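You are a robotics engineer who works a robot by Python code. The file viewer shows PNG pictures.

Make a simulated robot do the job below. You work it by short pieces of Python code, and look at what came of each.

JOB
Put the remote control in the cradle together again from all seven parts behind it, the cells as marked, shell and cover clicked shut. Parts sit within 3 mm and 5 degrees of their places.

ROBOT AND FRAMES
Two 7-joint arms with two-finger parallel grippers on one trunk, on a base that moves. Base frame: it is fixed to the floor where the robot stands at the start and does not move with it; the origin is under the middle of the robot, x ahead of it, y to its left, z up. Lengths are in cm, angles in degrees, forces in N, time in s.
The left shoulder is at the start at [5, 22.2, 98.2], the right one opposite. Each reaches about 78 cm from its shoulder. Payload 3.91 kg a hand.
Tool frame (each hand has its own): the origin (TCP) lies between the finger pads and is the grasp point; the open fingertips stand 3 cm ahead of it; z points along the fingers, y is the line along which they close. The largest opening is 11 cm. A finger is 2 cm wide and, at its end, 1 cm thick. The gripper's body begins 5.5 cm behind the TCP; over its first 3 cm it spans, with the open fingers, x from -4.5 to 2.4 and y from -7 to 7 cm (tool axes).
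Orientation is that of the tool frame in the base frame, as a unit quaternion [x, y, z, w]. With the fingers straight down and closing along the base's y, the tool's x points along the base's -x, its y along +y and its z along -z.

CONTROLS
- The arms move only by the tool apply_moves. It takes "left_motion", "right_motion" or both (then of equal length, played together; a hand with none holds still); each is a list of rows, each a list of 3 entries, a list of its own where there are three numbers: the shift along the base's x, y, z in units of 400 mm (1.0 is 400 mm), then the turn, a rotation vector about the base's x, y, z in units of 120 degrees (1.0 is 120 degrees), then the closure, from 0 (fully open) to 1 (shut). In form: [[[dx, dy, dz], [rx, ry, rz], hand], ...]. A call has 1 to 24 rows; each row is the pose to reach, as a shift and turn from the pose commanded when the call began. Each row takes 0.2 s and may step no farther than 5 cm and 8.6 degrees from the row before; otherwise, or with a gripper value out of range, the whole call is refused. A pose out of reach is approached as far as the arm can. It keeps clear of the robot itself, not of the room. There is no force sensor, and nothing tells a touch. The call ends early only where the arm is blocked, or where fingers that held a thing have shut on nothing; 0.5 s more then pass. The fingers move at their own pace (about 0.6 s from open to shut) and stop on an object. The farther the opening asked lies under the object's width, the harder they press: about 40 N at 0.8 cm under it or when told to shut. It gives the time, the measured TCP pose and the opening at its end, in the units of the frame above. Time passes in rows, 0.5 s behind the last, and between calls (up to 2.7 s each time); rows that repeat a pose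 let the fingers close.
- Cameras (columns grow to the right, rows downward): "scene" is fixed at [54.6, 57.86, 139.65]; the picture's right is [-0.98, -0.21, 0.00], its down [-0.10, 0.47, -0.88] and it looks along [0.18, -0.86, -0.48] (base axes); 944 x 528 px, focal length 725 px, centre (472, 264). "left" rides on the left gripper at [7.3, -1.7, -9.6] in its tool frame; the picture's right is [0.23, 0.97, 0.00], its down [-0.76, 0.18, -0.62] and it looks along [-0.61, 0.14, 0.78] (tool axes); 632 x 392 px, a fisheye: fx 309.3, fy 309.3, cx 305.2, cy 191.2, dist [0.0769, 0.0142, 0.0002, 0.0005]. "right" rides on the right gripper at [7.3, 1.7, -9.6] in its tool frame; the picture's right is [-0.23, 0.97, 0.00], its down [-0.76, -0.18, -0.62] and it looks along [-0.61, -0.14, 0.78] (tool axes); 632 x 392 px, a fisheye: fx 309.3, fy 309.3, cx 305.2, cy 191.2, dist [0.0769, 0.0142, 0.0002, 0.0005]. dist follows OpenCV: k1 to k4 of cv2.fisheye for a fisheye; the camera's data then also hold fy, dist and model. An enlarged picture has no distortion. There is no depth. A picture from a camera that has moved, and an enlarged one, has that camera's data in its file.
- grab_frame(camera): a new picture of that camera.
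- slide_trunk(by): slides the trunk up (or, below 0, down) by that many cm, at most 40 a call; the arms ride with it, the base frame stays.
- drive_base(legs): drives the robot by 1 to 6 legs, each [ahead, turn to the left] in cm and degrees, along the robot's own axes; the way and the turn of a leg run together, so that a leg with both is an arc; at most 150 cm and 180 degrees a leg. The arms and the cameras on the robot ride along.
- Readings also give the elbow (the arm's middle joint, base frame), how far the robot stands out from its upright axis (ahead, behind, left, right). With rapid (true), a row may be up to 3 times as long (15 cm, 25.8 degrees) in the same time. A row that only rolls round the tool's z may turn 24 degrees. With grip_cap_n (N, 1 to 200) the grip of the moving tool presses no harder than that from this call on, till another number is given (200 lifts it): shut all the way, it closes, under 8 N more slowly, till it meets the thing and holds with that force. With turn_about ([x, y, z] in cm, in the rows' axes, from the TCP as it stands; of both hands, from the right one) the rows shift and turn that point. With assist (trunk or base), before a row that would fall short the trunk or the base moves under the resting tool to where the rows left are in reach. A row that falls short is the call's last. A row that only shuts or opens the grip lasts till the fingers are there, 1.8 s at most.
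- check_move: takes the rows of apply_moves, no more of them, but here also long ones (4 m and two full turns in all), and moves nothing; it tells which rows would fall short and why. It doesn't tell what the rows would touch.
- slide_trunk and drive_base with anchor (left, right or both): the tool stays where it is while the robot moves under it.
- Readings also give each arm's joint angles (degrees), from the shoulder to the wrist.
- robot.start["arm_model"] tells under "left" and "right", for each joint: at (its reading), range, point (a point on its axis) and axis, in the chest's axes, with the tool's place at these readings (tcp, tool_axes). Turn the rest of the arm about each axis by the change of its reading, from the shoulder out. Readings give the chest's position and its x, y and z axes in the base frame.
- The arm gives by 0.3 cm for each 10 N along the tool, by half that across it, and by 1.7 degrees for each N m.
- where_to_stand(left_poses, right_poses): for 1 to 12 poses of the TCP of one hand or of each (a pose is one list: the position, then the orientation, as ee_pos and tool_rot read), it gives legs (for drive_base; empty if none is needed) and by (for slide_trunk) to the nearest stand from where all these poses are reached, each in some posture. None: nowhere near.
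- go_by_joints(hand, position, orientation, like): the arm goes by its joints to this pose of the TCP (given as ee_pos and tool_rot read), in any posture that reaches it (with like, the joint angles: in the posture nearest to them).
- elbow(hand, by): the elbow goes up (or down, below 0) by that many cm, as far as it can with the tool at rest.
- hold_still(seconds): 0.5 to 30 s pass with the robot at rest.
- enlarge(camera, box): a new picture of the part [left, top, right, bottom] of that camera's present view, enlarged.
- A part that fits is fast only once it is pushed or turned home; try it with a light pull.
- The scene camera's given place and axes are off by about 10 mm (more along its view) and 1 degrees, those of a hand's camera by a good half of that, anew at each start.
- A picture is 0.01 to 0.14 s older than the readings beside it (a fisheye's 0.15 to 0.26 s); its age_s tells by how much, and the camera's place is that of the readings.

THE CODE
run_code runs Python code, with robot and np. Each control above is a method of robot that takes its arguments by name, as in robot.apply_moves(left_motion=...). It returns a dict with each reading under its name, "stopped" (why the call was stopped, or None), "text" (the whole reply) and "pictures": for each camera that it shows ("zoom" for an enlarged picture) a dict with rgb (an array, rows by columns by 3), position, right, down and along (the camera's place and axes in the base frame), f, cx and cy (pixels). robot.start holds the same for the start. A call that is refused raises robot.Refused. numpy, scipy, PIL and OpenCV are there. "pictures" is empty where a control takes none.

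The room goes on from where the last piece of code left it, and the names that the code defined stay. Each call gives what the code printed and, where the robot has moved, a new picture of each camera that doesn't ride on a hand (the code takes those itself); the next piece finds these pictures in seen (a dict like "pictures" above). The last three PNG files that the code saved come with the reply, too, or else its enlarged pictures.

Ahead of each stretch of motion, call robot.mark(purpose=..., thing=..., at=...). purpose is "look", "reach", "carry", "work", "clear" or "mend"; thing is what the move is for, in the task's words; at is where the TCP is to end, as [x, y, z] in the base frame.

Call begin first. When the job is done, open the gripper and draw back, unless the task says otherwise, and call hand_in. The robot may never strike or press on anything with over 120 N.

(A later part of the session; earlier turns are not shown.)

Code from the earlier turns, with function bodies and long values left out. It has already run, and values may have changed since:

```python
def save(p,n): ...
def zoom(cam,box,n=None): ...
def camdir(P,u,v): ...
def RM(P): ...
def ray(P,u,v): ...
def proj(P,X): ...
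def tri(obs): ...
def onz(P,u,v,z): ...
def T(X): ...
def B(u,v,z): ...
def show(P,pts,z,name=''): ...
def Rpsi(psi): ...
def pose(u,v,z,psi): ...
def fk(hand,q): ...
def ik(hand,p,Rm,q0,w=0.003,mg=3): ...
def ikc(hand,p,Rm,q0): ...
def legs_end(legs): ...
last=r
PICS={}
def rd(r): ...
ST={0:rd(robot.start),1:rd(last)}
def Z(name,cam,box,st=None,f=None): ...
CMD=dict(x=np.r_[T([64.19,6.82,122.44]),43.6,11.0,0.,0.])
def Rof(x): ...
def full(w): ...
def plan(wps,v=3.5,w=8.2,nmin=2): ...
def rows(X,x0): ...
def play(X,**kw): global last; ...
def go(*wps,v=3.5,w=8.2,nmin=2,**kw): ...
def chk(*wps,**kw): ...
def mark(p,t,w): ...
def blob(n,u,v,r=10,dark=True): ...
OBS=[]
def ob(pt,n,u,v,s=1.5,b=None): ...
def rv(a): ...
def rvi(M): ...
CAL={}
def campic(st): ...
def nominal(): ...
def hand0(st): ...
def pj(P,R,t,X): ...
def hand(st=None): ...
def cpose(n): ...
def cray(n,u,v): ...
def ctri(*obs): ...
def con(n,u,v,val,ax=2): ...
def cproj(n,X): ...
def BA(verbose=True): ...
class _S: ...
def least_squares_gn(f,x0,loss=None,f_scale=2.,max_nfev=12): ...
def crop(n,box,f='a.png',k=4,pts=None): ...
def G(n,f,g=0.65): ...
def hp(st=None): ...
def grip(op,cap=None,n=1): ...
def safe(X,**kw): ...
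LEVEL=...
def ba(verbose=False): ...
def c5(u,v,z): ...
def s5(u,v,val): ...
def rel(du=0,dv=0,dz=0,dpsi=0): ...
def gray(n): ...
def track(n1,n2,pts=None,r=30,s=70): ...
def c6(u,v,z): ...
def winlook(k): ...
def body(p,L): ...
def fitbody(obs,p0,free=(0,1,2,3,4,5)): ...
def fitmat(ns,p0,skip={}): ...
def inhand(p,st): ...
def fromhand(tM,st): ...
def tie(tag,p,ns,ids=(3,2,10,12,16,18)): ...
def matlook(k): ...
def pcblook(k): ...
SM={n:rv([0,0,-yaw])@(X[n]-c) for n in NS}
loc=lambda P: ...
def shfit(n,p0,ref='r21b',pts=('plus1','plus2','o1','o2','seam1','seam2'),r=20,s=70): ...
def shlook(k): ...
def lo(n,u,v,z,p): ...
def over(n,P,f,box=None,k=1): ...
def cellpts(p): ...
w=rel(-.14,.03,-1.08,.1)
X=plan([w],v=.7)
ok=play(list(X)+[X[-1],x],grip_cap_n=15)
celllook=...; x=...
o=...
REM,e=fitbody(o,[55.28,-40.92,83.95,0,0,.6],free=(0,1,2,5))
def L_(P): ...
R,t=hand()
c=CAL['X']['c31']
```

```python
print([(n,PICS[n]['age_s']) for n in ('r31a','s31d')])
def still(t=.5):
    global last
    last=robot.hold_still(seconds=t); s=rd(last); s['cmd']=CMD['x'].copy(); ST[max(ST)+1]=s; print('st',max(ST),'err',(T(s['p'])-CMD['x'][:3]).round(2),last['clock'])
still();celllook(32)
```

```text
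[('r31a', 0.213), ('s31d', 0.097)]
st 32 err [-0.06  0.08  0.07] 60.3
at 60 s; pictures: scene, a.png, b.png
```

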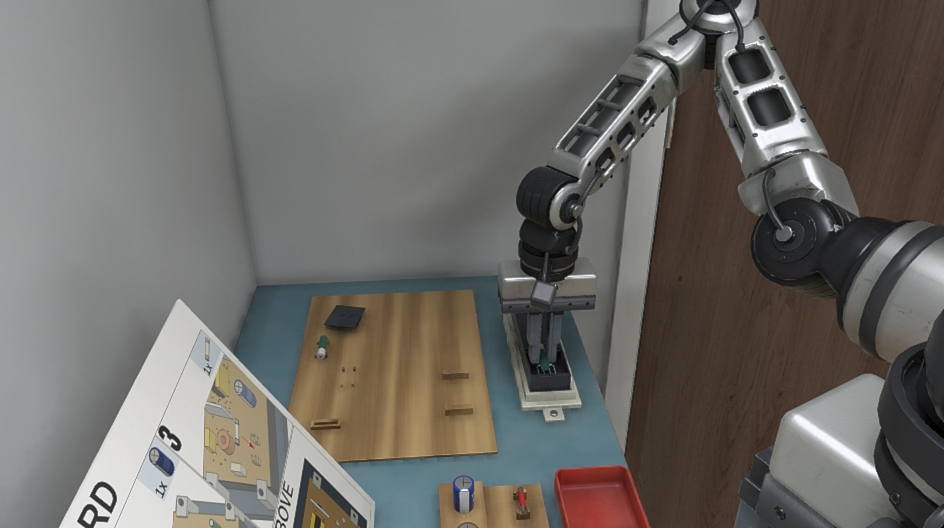

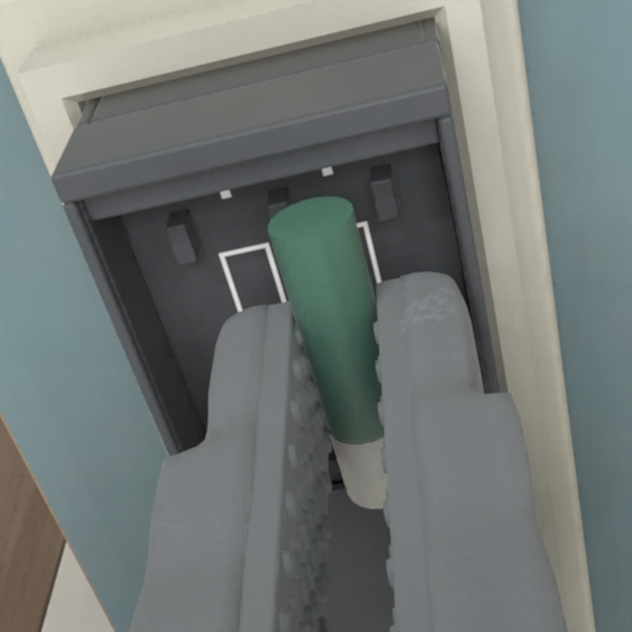

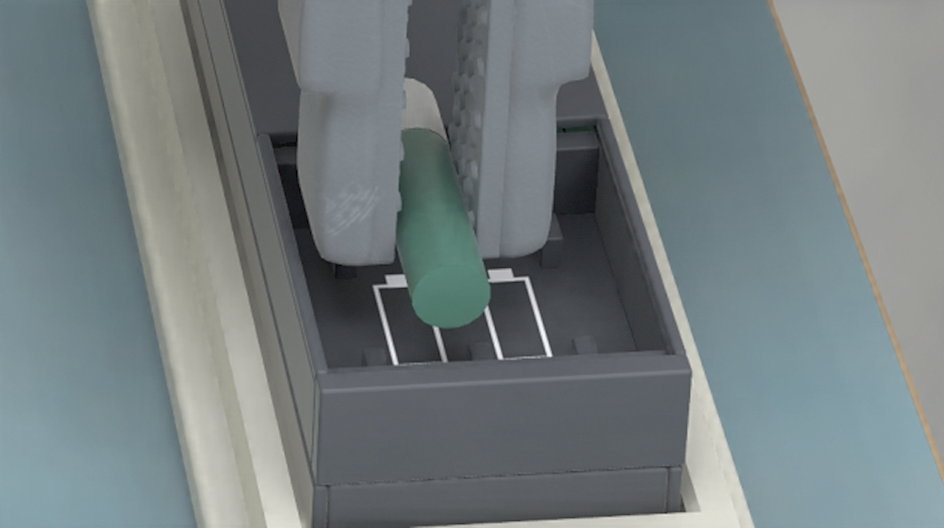

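```python
OBS[:]=[o for o in OBS if o[1] not in('r31a','r23c','r23d') and o[0] not in('w5b','w5t','c31')]
ob('Rtt1','r32a',446,83,2);ob('Rtt2','r32a',50,177,2);ob('Ro2','r32a',218.5,253.5,1);ob('Ro1','r32a',367.5,221,1)
ob('rimi2','r32a',61,98);ob('rimi1','r32a',446,6.5);ob('rim2','r32a',17,72,2)
ob('c32','r32a',311,218.5);ob('c32','s32d',451,295.5)
ob(('F',1,1),'s32d',395,262,2);ob(('F',1,-1),'s32d',478,258,2)
ba(['Rtt1','Rtt2','Ro1','Ro2','c32']);hp()
def remfit():
    global REM
    o=[('s29r',SM['sh1'],349,69),('s29r',SM['sh2'],493,63),('s29r',SM['tt1'],433,414),('s29r',SM['tt2'],604,405),('s29r',SM['plus1'],463,343.5),('s29r',SM['plus2'],510,341.5)]+[(a[1],SM[a[0][1:]],a[2],a[3]) for a in OBS if isinstance(a[0],str) and a[0][0]=='R']
    REM,e=fitbody(o,[55.28,-40.92,83.95,0,0,.6],free=(0,1,2,5));print(REM,e)
remfit()
R,t=hand();print('minus end',L_(CAL['X']['c32']),'tip',L_(t+3*R[:,2]))
c=CAL['X']['c32'];over('r32a',cellpts([c[0]+.03,c[1]-2.175,c[2],0,0,.8]),'a.png')
```

```text
rms 0.4 g [ 0.265 -0.05  -0.077  0.301 -0.202  1.26   0.663 -0.05   0.181  0.008 -0.328  0.234  0.968  0.081  2.999]
bad [('pinA', 's13c', [3.0, 0.2])]
21 [ 0.043 -0.036  0.293 -0.019  0.05   0.053]
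23 [ 0. -0. -0. -0.  0. -0.]
24 [-0.064 -0.063 -0.003 -0.039  0.073 -0.094]
29 [ 0.047  0.008 -0.049  0.032 -0.038  0.06 ]
31 [-0.  0. -0. -0. -0. -0.]
32 [ 0.038 -0.009 -0.058 -0.016 -0.079 -0.066]
Rtt1 [ 57.64 -31.38  84.  ]; Rtt2 [ 52.62 -31.46  84.  ]; Ro1 [ 56.26 -33.54  82.71]; Ro2 [ 54.07 -33.58  82.69]; c32 [ 55.76 -32.35  84.76]; 
hand [ 55.778 -34.571  87.402] tip [ 55.784 -34.572  84.402] minus cmd [-0.002  0.069  0.052] rot err [-0.01 -0.1  -0.02]
[ 55.272 -40.894  84.034   0.      0.      0.858] 1.26
minus end [0.613 8.535 0.723] tip [0.606 6.314 0.369]
at 60 s; pictures: a.png
```

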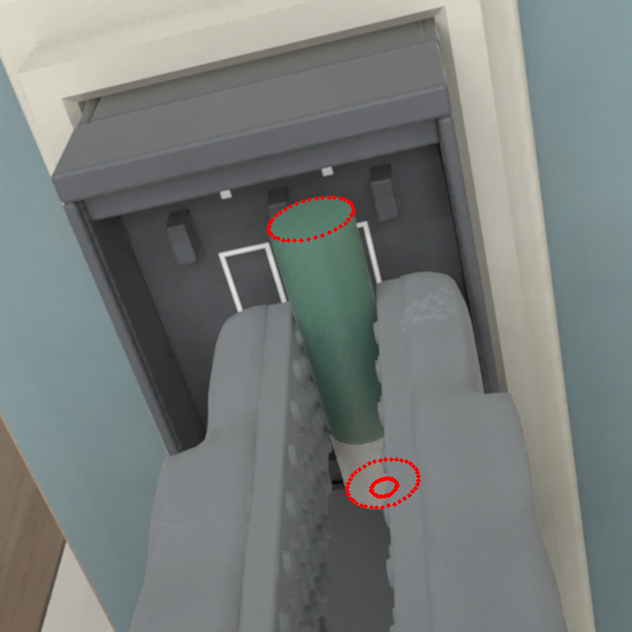

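```python
play([rel(-.08,.02,-.25),rel(-.11,.02,-.6),rel(-.11,.02,-.92),rel(-.11,.02,-1.07),rel(-.11,.02,-1.1)])
celllook(33)
```

```text
st 33 n 5 cmd [ 55.67 -34.62  86.25 -71.85   0.     0.     0.  ] 
   err [0.11 0.1  0.07] rot [ 0.16 -0.02 -0.01] op 0.94 q [ 27.9 130.3 -56.7 132.9 -74.6  52.  -55.5] elbow [ 36. -46. 123.] chest z 106.2 t 61.7
at 62 s; pictures: scene, a.png, b.png
```

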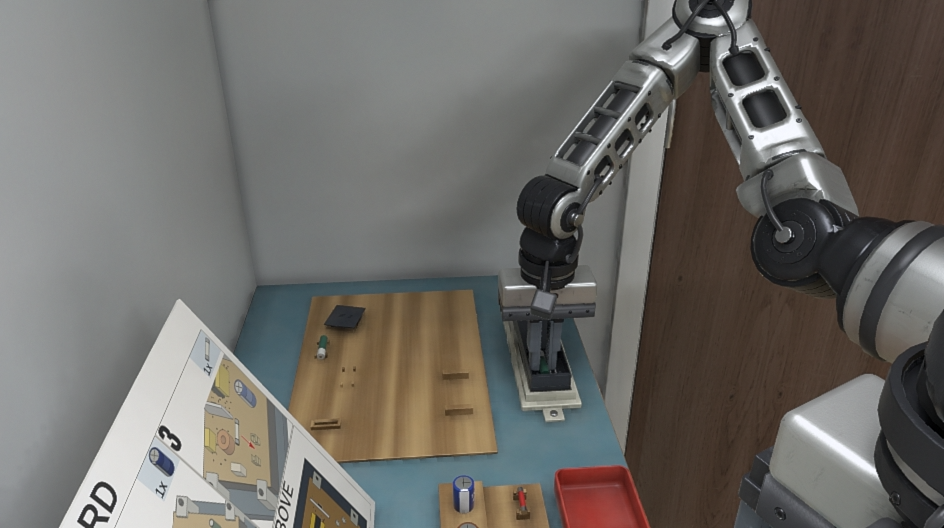

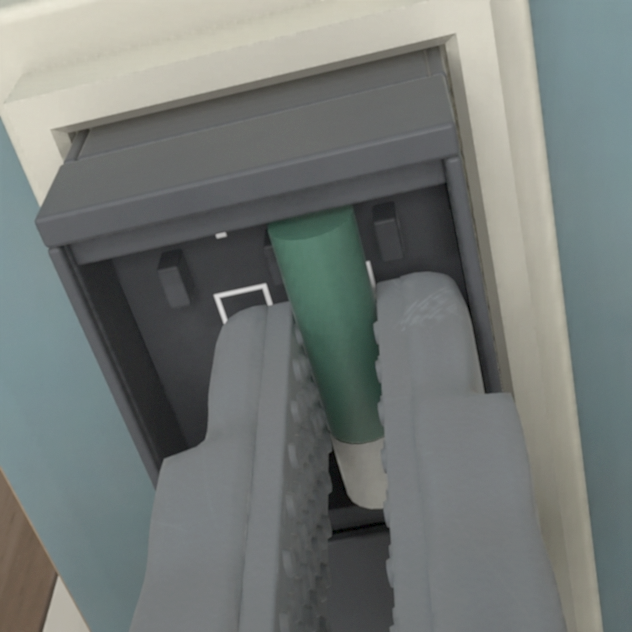

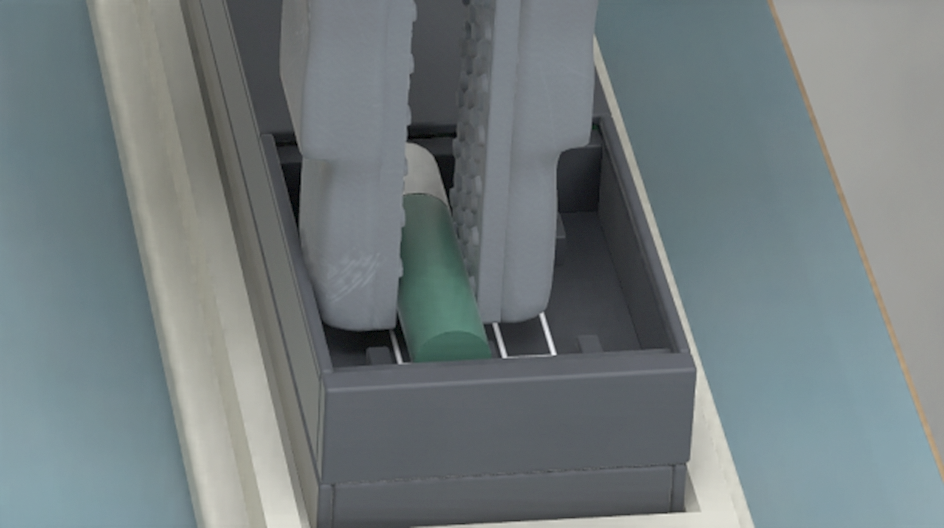

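```python
mark('clear','first cell',rel(0,0,1.6))
a=rel();a[4]=1.35;b=a.copy();b[2]+=.5;c=a.copy();c[2]+=1.3;d=a.copy();d[2]+=1.6;d[4]=2.2
play([a,a,b,c,d],grip_cap_n=200)
celllook(34)
W=[(56,-34.8,89.3,-72,2.4),(81,-43,88,-72.2,2.5),(84.76,-44.07,85.6,-72.2,2.5),(84.76,-44.07,83.55,-72.2,2.0)]
chk(*W)
```

```text
st 34 n 5 cmd [ 55.67 -34.62  87.85 -71.85   2.2    0.     0.  ] 
   err [ 0.   -0.    0.08] rot [-0.02 -0.16  0.08] op 2.25 q [ 29.6 132.4 -55.2 133.1 -71.4  54.5 -57.5] elbow [ 35. -46. 123.] chest z 106.2 t 63.4
12 right hand would fall short: row 11, 12 (row 11: joint 1 at its end (1 is at the shoulder); short by 0.5 cm and 0.0 degrees; another posture of the arm reaches the last pose; with assist the robot looks for a place from which the rows are in reach)
at 63 s; pictures: scene, a.png, b.png
```

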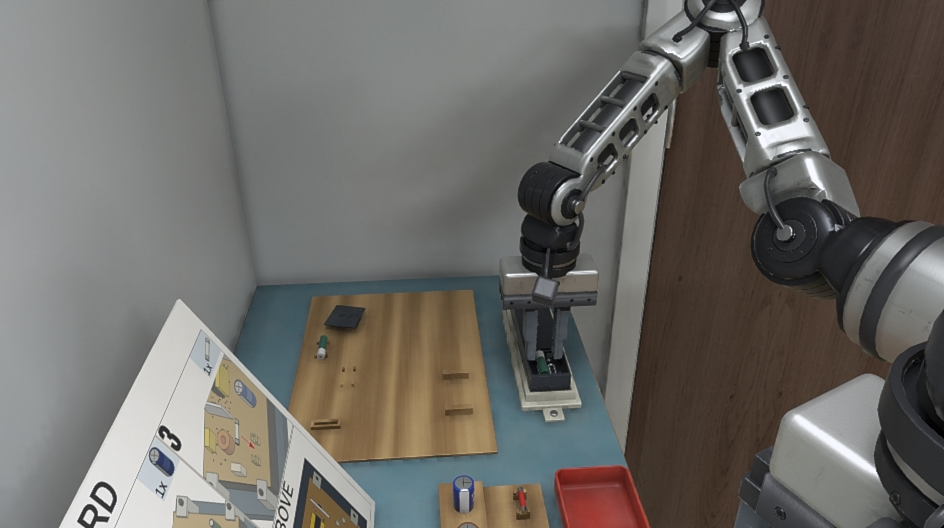

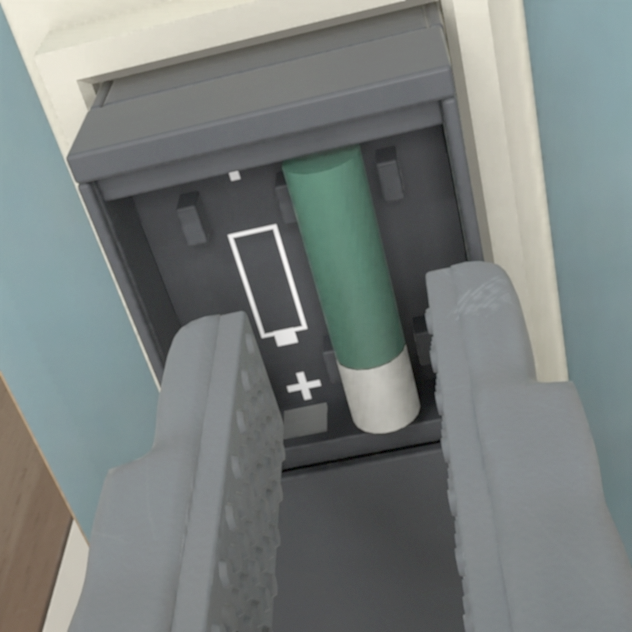

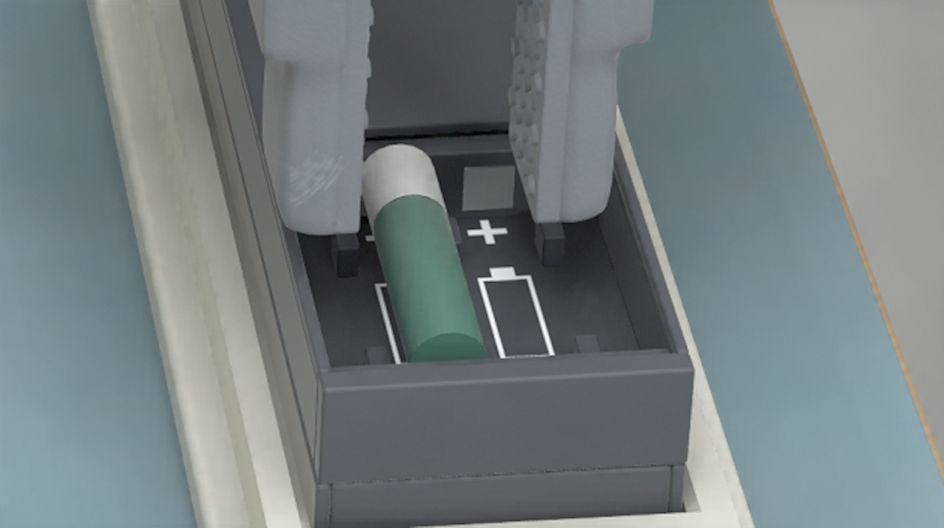

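```python
Z('s34e','scene',[522,346,572,382]);Z('r34b','right',[270,105,350,195])
ob('rimi2','r34a',76,81);ob('rim2','r34a',34,57,2)
for n,a,b in [('Qtt1',(450,65),(320,391)),('Qtt2',(66,157),(694,370)),('Qo2',(227.5,234),(555,356)),('Qplus2',(304,385.5),(487.5,231.5))]:
    ob(n,'r34a',*a);ob(n,'s34d',*b)
LEVEL[-1]+=['Qtt1','Qtt2'];LEVEL.append(['Ro1','Ro2','Qo2','Qplus2'])
ba(['Qtt1','Qtt2','Qo2','Qplus2']);hp()
REM,e=fitbody([(a[1],SM[a[0][1:]],a[2],a[3]) for a in OBS if isinstance(a[0],str) and a[0][0]=='Q'],REM,free=(0,1,2,5));print(REM,e)
def cl(x,y,z,dy=0): return cellpts(np.r_[body(REM,[x,y,z]),0,0,REM[5]+dy])
P_=cl(.6,6.39,-.4);over('s34e',P_,'a.png');over('r34b',P_,'b.png')
```

```text
rms 0.4 g [ 0.246 -0.052 -0.086  0.296 -0.204  1.274  0.666 -0.044  0.178  0.009 -0.321  0.234  0.968  0.082  2.999]
bad []
23 [-0.  0. -0. -0. -0. -0.]
24 [-0.066 -0.075 -0.006 -0.045  0.074 -0.082]
29 [ 0.044  0.002 -0.052  0.031 -0.037  0.062]
31 [-0. -0. -0. -0. -0. -0.]
32 [ 0.035 -0.021 -0.061 -0.03  -0.075 -0.058]
34 [ 0.021  0.101  0.032  0.062 -0.008 -0.125]
Qtt1 [ 57.61 -31.4   84.  ]; Qtt2 [ 52.6  -31.48  84.  ]; Qo2 [ 54.04 -33.61  82.69]; Qplus2 [ 54.5  -36.5   82.68]; 
hand [ 55.666 -34.595  87.974] tip [ 55.672 -34.595  84.974] minus cmd [-0.004  0.025  0.124] rot err [ 0.01 -0.11 -0.09]
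[ 55.24  -40.92   84.034   0.      0.      0.812] 1.01
at 63 s; pictures: a.png, b.png
```

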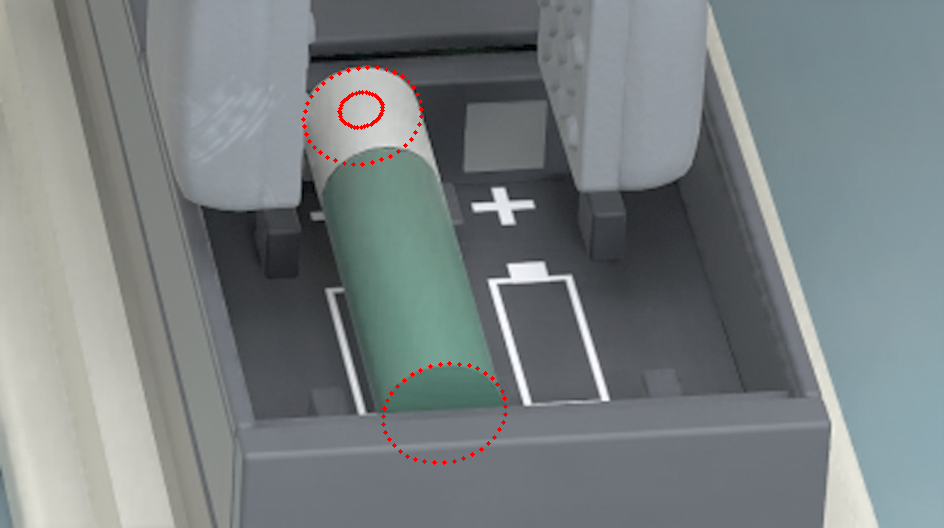

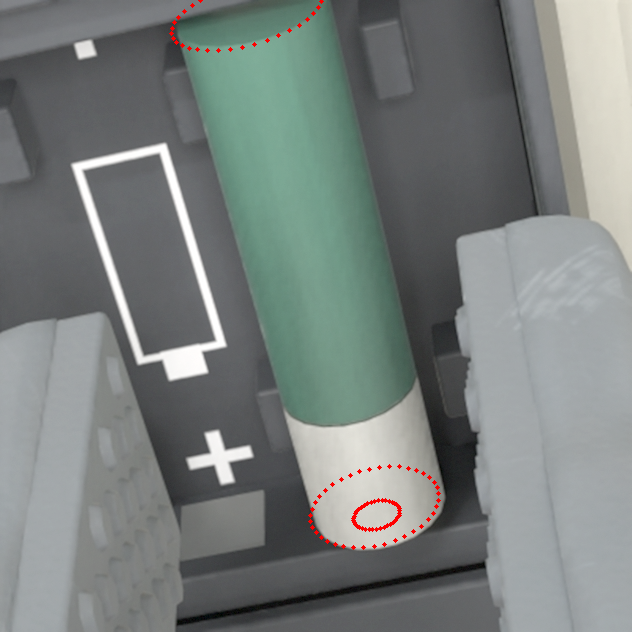

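```python
mark('work','first cell',(55.86,-34.56,86.6))
def W_(u,v,z,op=None,psi=None):
    x=CMD['x'].copy();x[:3]=u,v,z
    if op is not None:x[4]=op
    if psi is not None:x[3]=psi
    return x
play([W_(55.8,-34.58,87.7,0),W_(55.86,-34.56,87.35,0),W_(55.86,-34.56,87.0,0),W_(55.86,-34.56,86.7,0),W_(55.86,-34.56,86.4,0),W_(55.86,-34.56,86.15,0),W_(55.86,-34.56,86.1,0)],grip_cap_n=20)
celllook(35);Z('s35e','scene',[522,346,572,382]);over('s35e',cl(.72,6.39,-.83),'c.png')
```

```text
st 35 n 7 cmd [ 55.86 -34.56  86.1  -71.85   0.     0.     0.  ] 
   err [ 0.13 -0.07  0.49] rot [-0.07 -0.48  0.24] op 0.0 q [ 28.  130.4 -56.1 132.7 -74.3  52.4 -55.8] elbow [ 36. -46. 123.] chest z 106.12 t 64.9
at 65 s; pictures: scene, a.png, b.png, c.png
```

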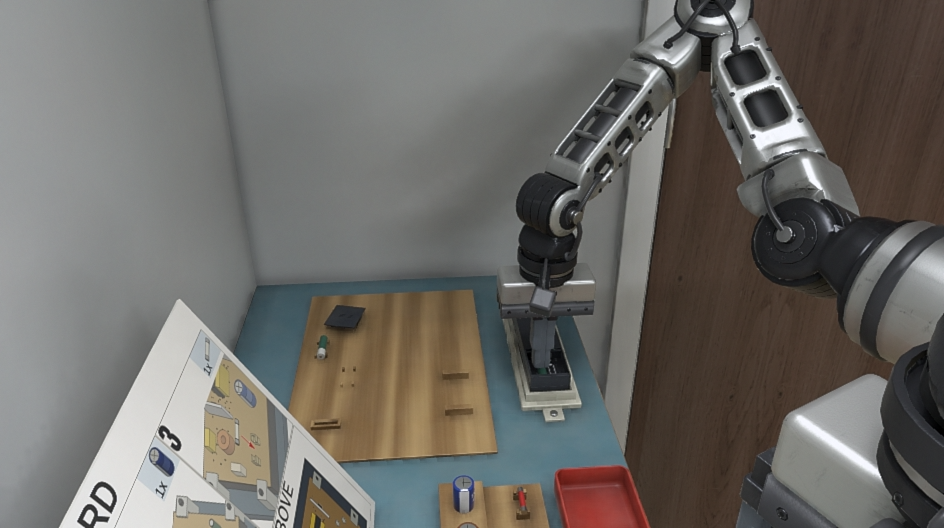

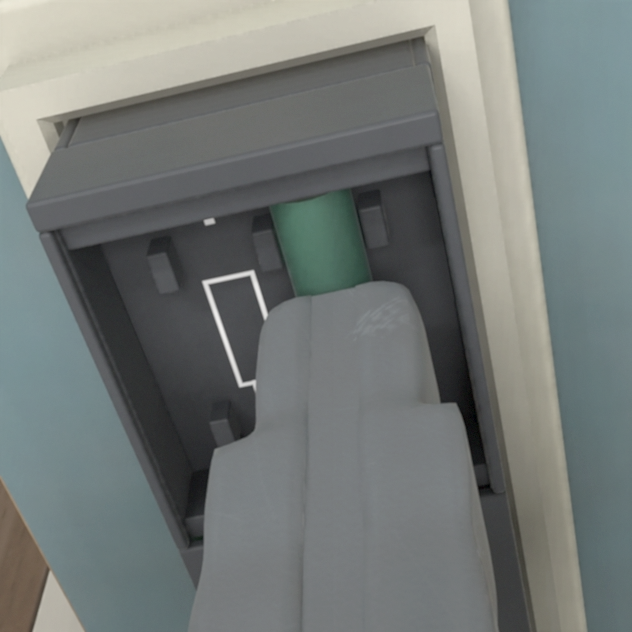

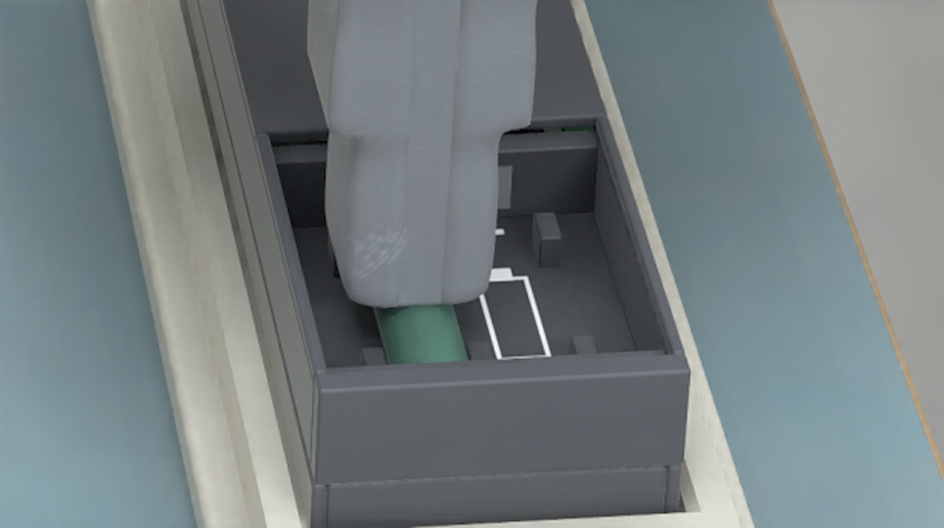

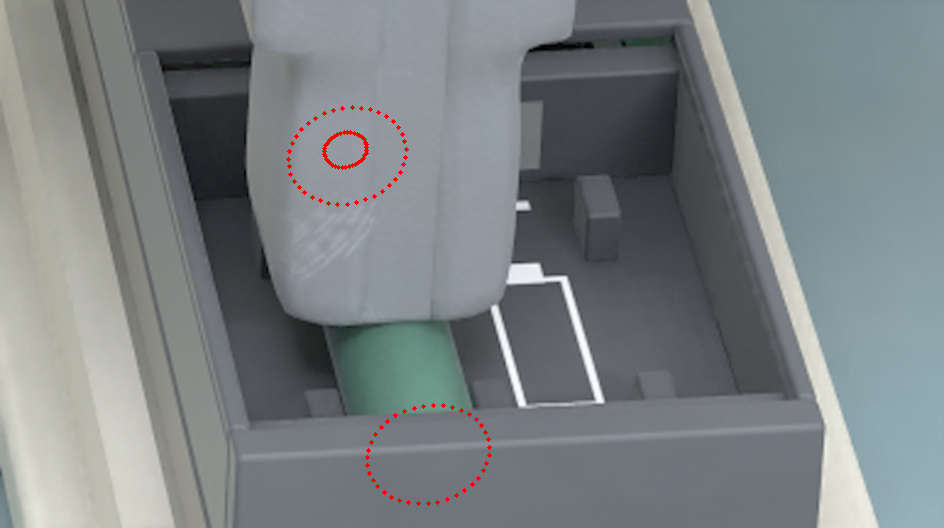

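```python
for dz in (0,2,4,6,8):
    print(dz,end=' A ');chk((56,-34.8,89.3+dz,-72,2.4),(81,-43,88+dz,-72.2,2.5),(84.76,-44.07,85.6+dz,-72.2,2.5),(84.9,-44.07,83.4+dz,-72.2,2.0))
    print(dz,end=' C ');chk((56,-34.8,89.3+dz,-72,2.4),(79,-48.5,88+dz,-85,2.5),(82.15,-50.8,86+dz,-87,2.5),(82.3,-50.9,83.9+dz,-87,2.0))
```

```text
0 A 12 right hand would fall short: row 11, 12 (row 11: joint 1 at its end (1 is at the shoulder); short by 0.5 cm and 0.0 degrees; another posture of the arm reaches the last pose; with assist the robot looks for a place from which the rows are in reach)
0 C 12 right hand would fall short: row 11, 12 (row 11: joint 1 at its end (1 is at the shoulder); short by 0.6 cm and 0.0 degrees; another posture of the arm reaches the last pose; with assist the robot looks for a place from which the rows are in reach)
2 A 13 right hand would fall short: row 13 (row 13: joint 1 at its end (1 is at the shoulder); short by 0.9 cm and 0.0 degrees; another posture of the arm reaches the last pose; with assist the robot looks for a place from which the rows are in reach)
2 C 13 right hand would fall short: row 13 (row 13: joint 1 at its end (1 is at the shoulder); short by 1.3 cm and 0.0 degrees; another posture of the arm reaches the last pose; with assist the robot looks for a place from which the rows are in reach)
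4 A 13 every row is in reach
4 C 13 every row is in reach
6 A 14 every row is in reach
6 C 14 every row is in reach
8 A 15 every row is in reach
8 C 15 every row is in reach
at 65 s; pictures: scene
```

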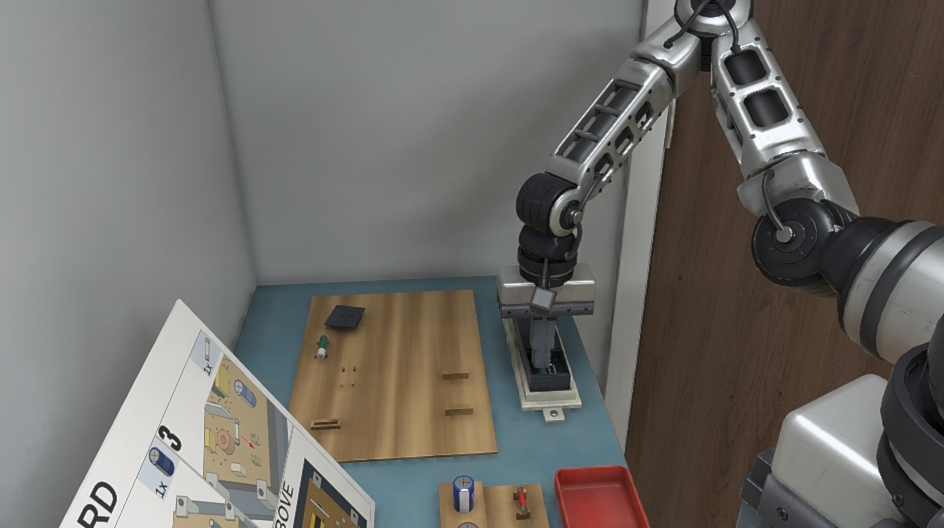

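```python
def soft(X):
    X=list(X); return X[:-1]+[X[-1]+0.12*(X[-2]-X[-1]),X[-1]]
mark('reach','second cell',(84.76,-44.07,83.55))
ok=safe(plan([(55.9,-34.6,88.4,-71.85,.3),(59,-35.6,90.8,-71.9,1.5),(84.6,-44.0,92.4,-72.2,2.5)],v=3.8),grip_cap_n=200)
if ok:
    last=robot.slide_trunk(by=-6);CMD['x'][2]-=6;s=rd(last);s['cmd']=CMD['x'].copy();ST[max(ST)+1]=s
    e=T(s['p'])-CMD['x'][:3];print(last['stopped'],e,s['q'])
    if np.abs(e).max()<.5:
        safe(soft(plan([(84.76,-44.07,84.7,-72.2,2.5)],v=1.2)))
k=max(ST)
Z(f'r{k}a','right',[255,85,375,205]);G(f'r{k}a','a.png');Z(f's{k}','scene',[288,325,358,368]);G(f's{k}','b.png');Z(f's{k}e','scene',[522,346,572,382]);over(f's{k}e',cl(.76,6.39,-.83),'c.png');Z(f's{k}r','scene',[490,280,590,404])
Z(f'r{k}b','right',[190,170,400,300])
```

```text
st 36 n 11 cmd [ 84.6 -44.   92.4 -72.2   2.5   0.    0. ] 
   err [-0.05 -0.05 -0.02] rot [ 0.02  0.16 -0.07] op 2.58 q [ -60.3  122.9   23.1   31.   -46.5   84.6 -101.9] elbow [ 57. -37. 113.] chest z 106.16 t 67.5
None [ 0.135 -0.047  0.15 ] [ -60.4  123.1   22.6   30.8  -46.    84.3 -102. ]
st 38 n 4 cmd [ 84.76 -44.07  84.7  -72.2    2.5    0.     0.  ] 
   err [-0.04  0.05  0.15] rot [ 0.    0.   -0.14] op 2.58 q [ -63.1  122.8   23.2   30.9  -45.    82.3 -102.3] elbow [ 57. -37. 106.] chest z 100.26 t 70.0
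at 70 s; pictures: scene, a.png, b.png, c.png
```

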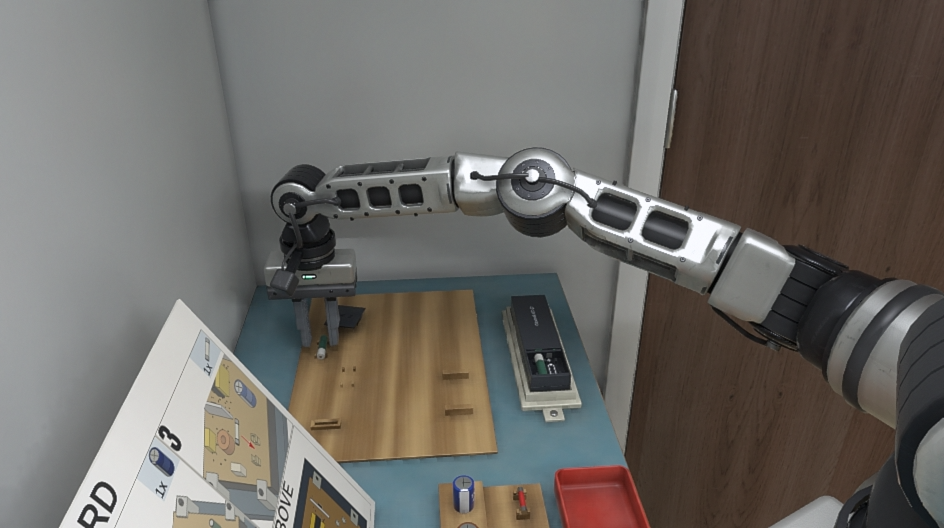

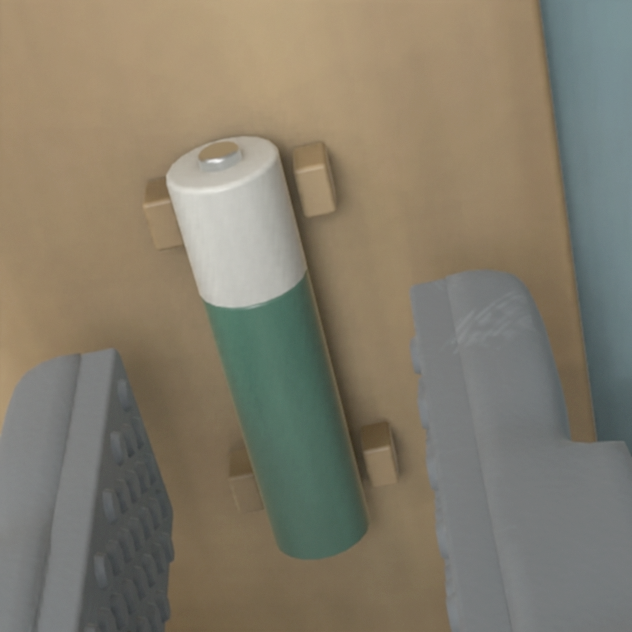

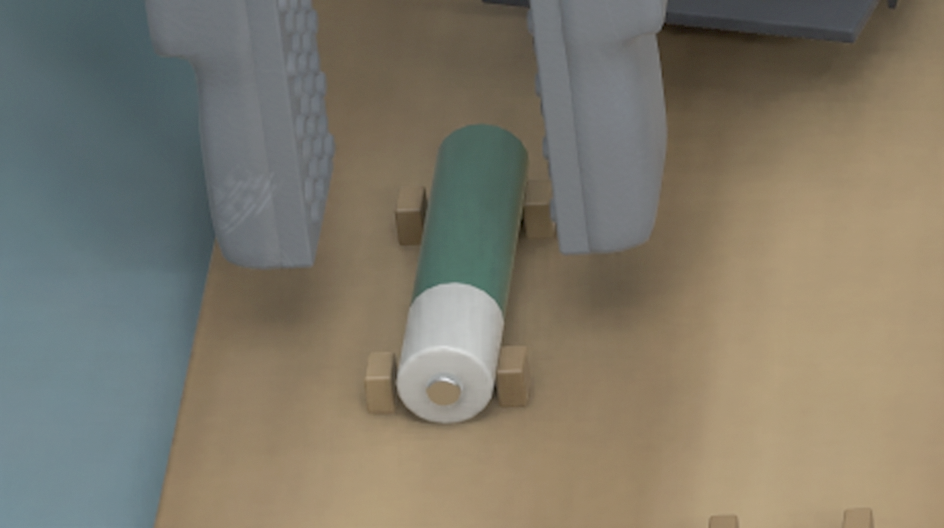

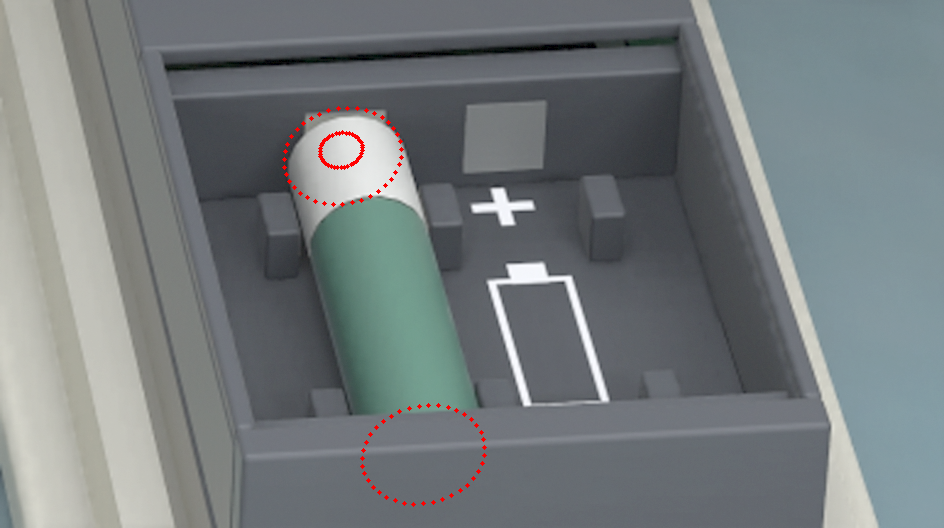

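```python
ob('Ap','r38a',218,151.5);ob('Ap','s38',442.5,392);ob('Ap','r3d',70.5,327);ob('Ap','r2d',400,247.5)
ob('ck3','r38a',335,211);ob('ck3','s38',368,352);ob('ck4','r38a',158,250);ob('ck4','s38',527,346);ob('ck5','r38a',398,482);ob('ck5','s38',399,187)
ob(('F',1,1),'s38',313,264,2);ob(('F',1,-1),'s38',561,254,2);ob(('F',1,-1),'r38a',117,348,3);ob(('F',1,1),'r38a',411,286,3)
LEVEL.append(['Ap','Bm']);LEVEL.append(['ck1','ck2','ck3','ck4','ck5'])
ba(['Ap','Bm','ck3','ck5']);hp()
a=CAL['X']['Ap'];over('r38a',cellpts([a[0]+.02,a[1]-2.175,a[2],0,0,180.6]),'a.png');G('r38b','b.png')
chk((84.78,-44.1,83.4))
```

```text
rms 0.4 g [ 0.236 -0.088 -0.105  0.297 -0.195  1.281  0.657 -0.049  0.177  0.007 -0.315  0.228  0.968  0.079  2.999]
bad []
24 [-0.066 -0.071 -0.004 -0.042  0.077 -0.083]
29 [ 0.031  0.01  -0.049  0.038 -0.034  0.059]
31 [ 0. -0. -0.  0. -0. -0.]
32 [ 0.034 -0.02  -0.057 -0.029 -0.074 -0.056]
34 [ 0.02   0.102  0.035  0.062 -0.006 -0.124]
38 [ 0.053 -0.032 -0.022 -0.014 -0.029 -0.021]
Ap [ 84.74 -41.87  80.82]; Bm [ 80.75 -35.42  80.81]; ck3 [ 85.66 -42.69  80.8 ]; ck5 [ 85.69 -45.89  80.8 ]; 
hand [ 84.862 -44.079  84.735] tip [ 84.861 -44.082  81.735] minus cmd [ 0.102 -0.009  0.035] rot err [-0.06  0.02 -0.1 ]
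2 every row is in reach
at 70 s; pictures: scene, a.png, b.png
```

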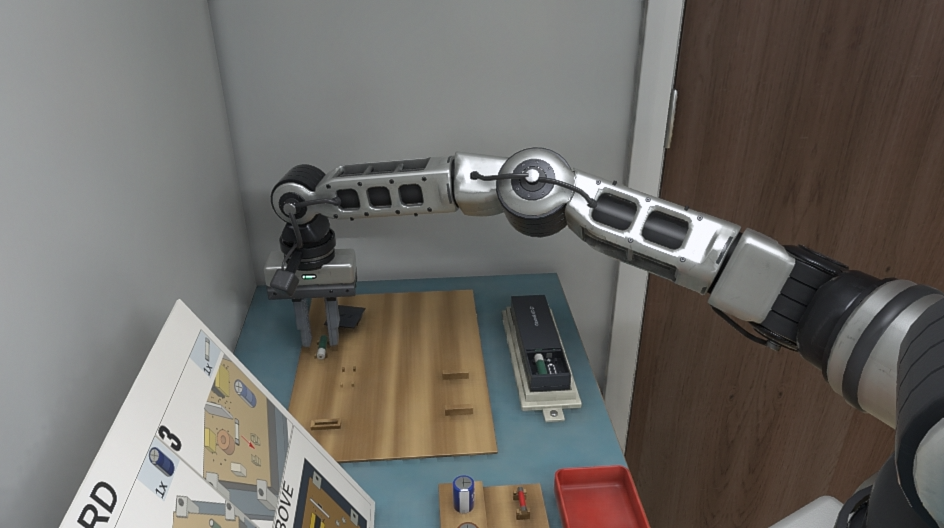

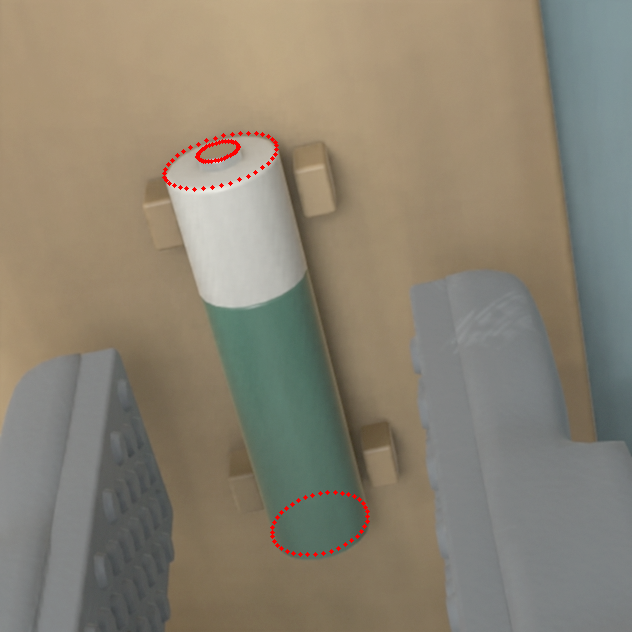

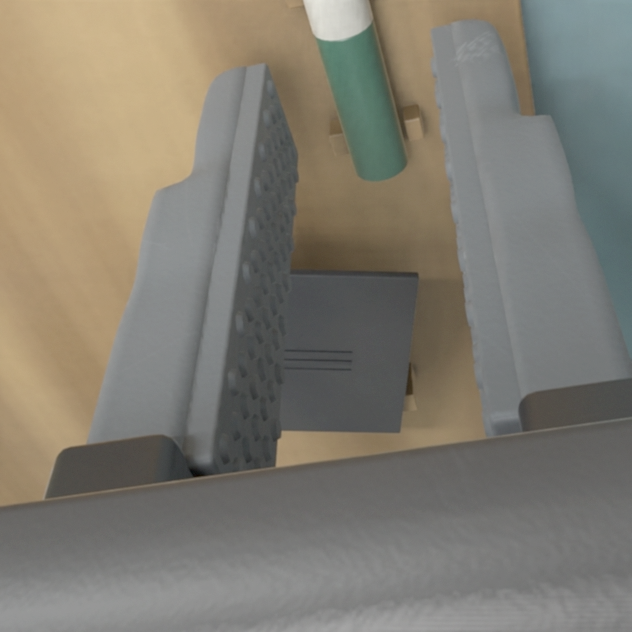

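```python
w=rel(-.07,-.02,-1.17,0);w[4]=1.9
X=plan([w],v=.7);x=X[-1].copy();x[4]=0
ok=play(list(X)+[X[-1],x],grip_cap_n=15)
Z('r39a','right',[255,85,375,205]);G('r39a','c.png')
if ok and 0.7<last['right_opening']<1.15:
    mark('carry','second cell',(54.55,-34.55,86.75))
    x=CMD['x'].copy()
    n=24; sp=np.r_[0,.55,np.ones(20),.85,.25]; f=np.cumsum(sp)/sp.sum()
    g=np.clip(f/.95,0,1); g=g*g*(3-2*g)
    X=np.array([[x[0]+(54.56-x[0])*g[i],x[1]+(-34.57-x[1])*g[i],np.interp(i,[0,1,2,4,7,18,23],[84.3,85.5,86.7,88.2,89,89,88]),x[3]+(-251.95-x[3])*f[i],0,0,0] for i in range(n)])
    print(np.abs(np.diff(X[:,3])).max())
    if safe(X):
        play([rel(0,0,-.35),rel(0,0,-.6),rel(0,0,-.65)])
        k=max(ST);celllook(k)
```

```text
st 39 n 5 cmd [ 84.69 -44.09  83.53 -72.2    0.     0.     0.  ] 
   err [ 0.07 -0.06  0.05] rot [0.   0.   0.02] op 0.96 q [ -64.4  122.4   23.3   31.4  -44.5   80.9 -102.3] elbow [ 57. -37. 106.] chest z 100.26 t 71.8
8.302540415704414
st 40 n 24 cmd [  54.56  -34.57   88.   -251.95    0.      0.      0.  ] 
   err [ 0.09 -0.02  0.12] rot [-0.09 -0.07 -0.07] op 0.95 q [ 43.7 135.3 -50.9 133.1 -64.8  71.2 120.5] elbow [ 30. -47. 115.] chest z 100.01 t 77.1
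st 41 n 3 cmd [  54.56  -34.57   87.35 -251.95    0.      0.      0.  ] 
   err [-0.02  0.02  0.06] rot [ 0.    0.   -0.07] op 0.95 q [ 43.4 135.  -51.8 133.4 -65.7  70.1 120.7] elbow [ 30. -48. 115.] chest z 100.01 t 77.7
at 78 s; pictures: scene, c.png, a.png, b.png
```

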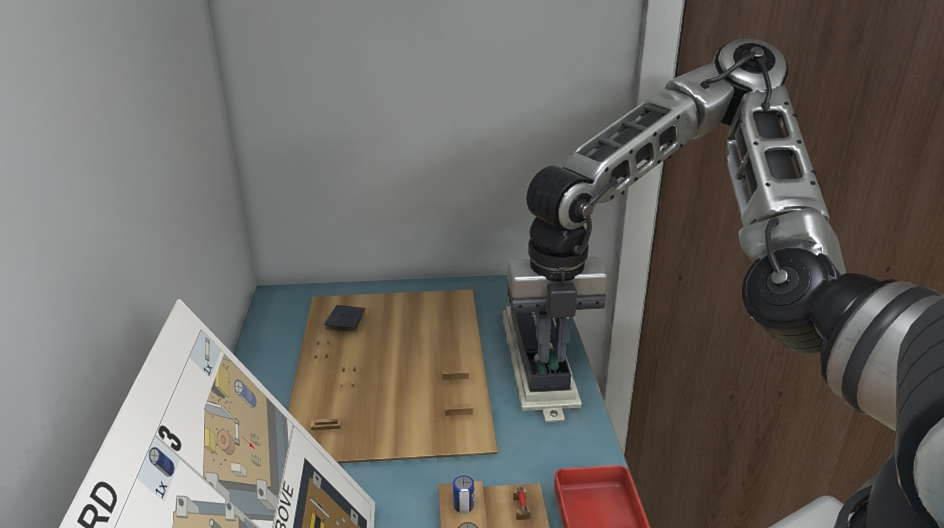

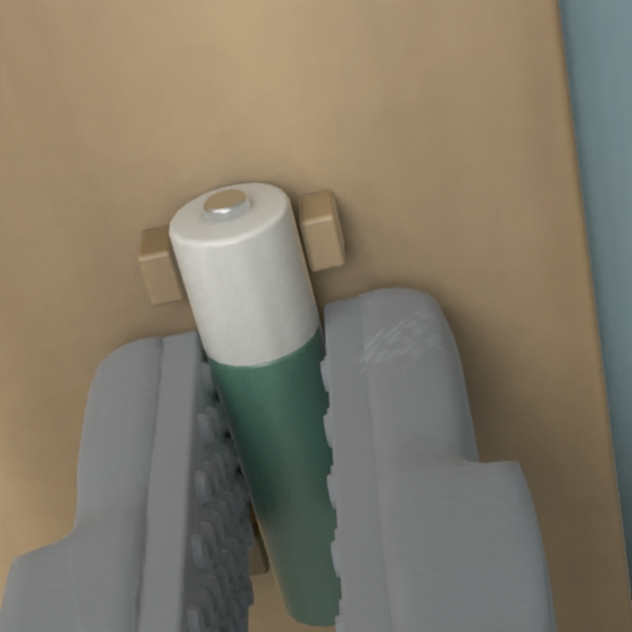

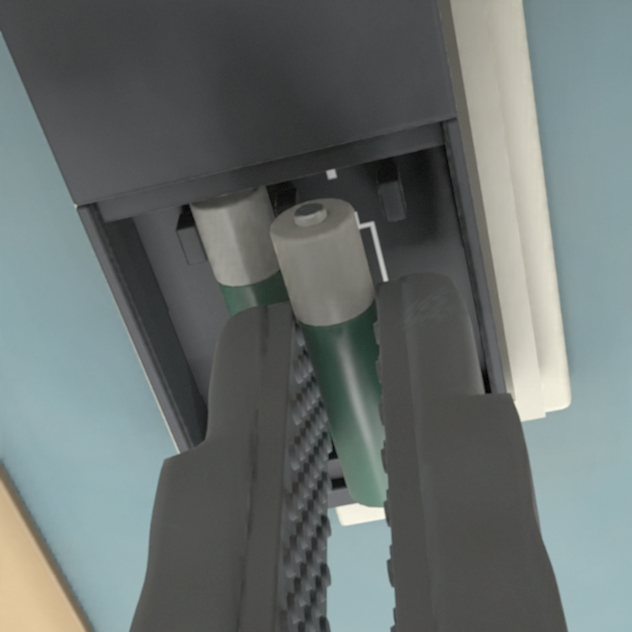

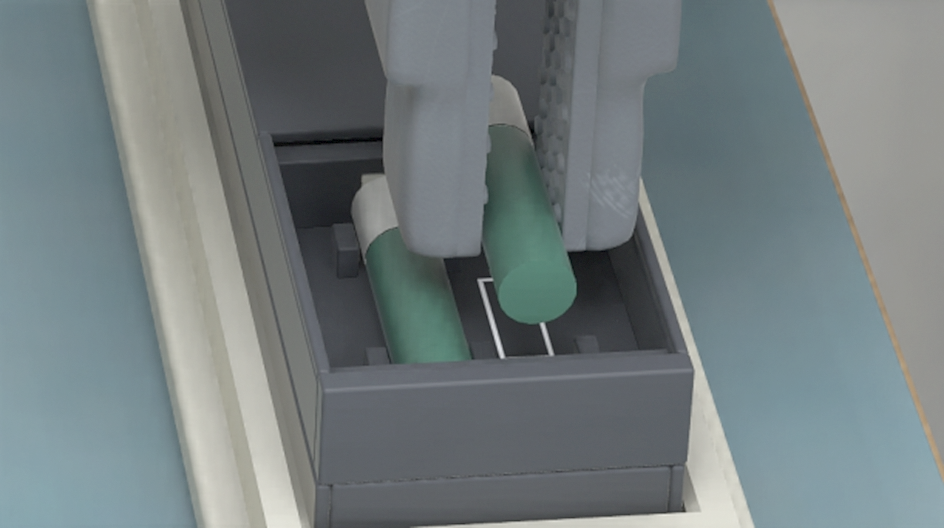

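```python
ob('Qseam1','r41a',76,207.5);ob('Qseam1','s38e',141,47,2);ob('Qseam2','r41a',457,118);ob('Qseam2','s38e',694,21,2)
LEVEL[[i for i,L in enumerate(LEVEL) if 'Qtt1' in L][0]]+=['Qseam1','Qseam2']
ob('rim2','r41a',546,416.5)
ob('Qo3','r41a',375,221,1);ob('Qo3','s38e',572,275);LEVEL[[i for i,L in enumerate(LEVEL) if 'Qo2' in L][0]]+=['Qo3']
ob(('F',-1,-1),'s41d',481,254,2);ob(('F',-1,1),'s41d',565,251,2)
ba(['Qseam1','Qseam2','Qtt1','Qtt2','Qo3']);hp()
def remfit():
    global REM
    REM,e=fitbody([(a[1],SM[a[0][1:]],a[2],a[3]) for a in OBS if isinstance(a[0],str) and a[0][0]=='Q' and a[0][1:] in SM],REM,free=(0,1,2,5));print(REM,e)
remfit();R,t=hand();tip=t+3*R[:,2];print('tip',L_(tip))
for dz in (.25,.35):
    print(dz,'nub',L_(con('r41a',308.5,210,tip[2]+dz)),'minus',L_(con('s41d',537.5,291,tip[2]+dz)))
```

```text
rms 0.41 g [ 0.242 -0.096 -0.104  0.301 -0.188  1.281  0.662 -0.049  0.177  0.005 -0.331  0.222  0.97   0.081  2.999]
bad [('pinA', 's13c', [3.0, 0.1])]
29 [ 0.03   0.005 -0.053  0.041 -0.035  0.059]
31 [-0.  0.  0.  0. -0. -0.]
32 [ 0.033 -0.021 -0.053 -0.055 -0.077 -0.056]
34 [ 0.024  0.108  0.046  0.026 -0.002 -0.105]
38 [ 0.052 -0.038 -0.027 -0.011 -0.03  -0.022]
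41 [ 0.014  0.056  0.045  0.022 -0.032  0.086]
Qseam1 [ 57.66 -37.19  84.05]; Qseam2 [ 52.72 -37.27  84.03]; Qtt1 [ 57.61 -31.39  84.03]; Qtt2 [ 52.6  -31.48  84.03]; Qo3 [ 54.05 -35.47  82.67]; 
hand [ 54.613 -34.553  87.514] tip [ 54.617 -34.541  84.514] minus cmd [0.053 0.017 0.164] rot err [ 0.22 -0.06 -0.04]
[ 55.268 -40.911  84.052   0.      0.      0.998] 1.6
tip [-0.54   6.38   0.462]
0.25 nub [-0.539  4.087  0.712] minus [-0.534  8.545  0.712]
0.35 nub [-0.553  4.04   0.812] minus [-0.505  8.675  0.812]
at 78 s; pictures: none, as the robot has not moved
```

```python
play([rel(-.08,.04,-.22),rel(-.1,.04,-.5),rel(-.1,.04,-.67),rel(-.1,.04,-.7)])
celllook(42)
d=np.abs(gray('r42a')[200:330,275:365]-gray('r41a')[200:330,275:365]).mean();print('change of cell in hand picture',d)
```

```text
st 42 n 4 cmd [  54.46  -34.53   86.65 -251.95    0.      0.      0.  ] 
   err [ 0.1  -0.02  0.4 ] rot [-0.18 -0.14  0.02] op 0.96 q [ 43.  134.7 -52.6 133.9 -66.7  69.2 121.2] elbow [ 30. -47. 115.] chest z 100.02 t 78.6
change of cell in hand picture 6.038091
at 79 s; pictures: scene, a.png, b.png
```

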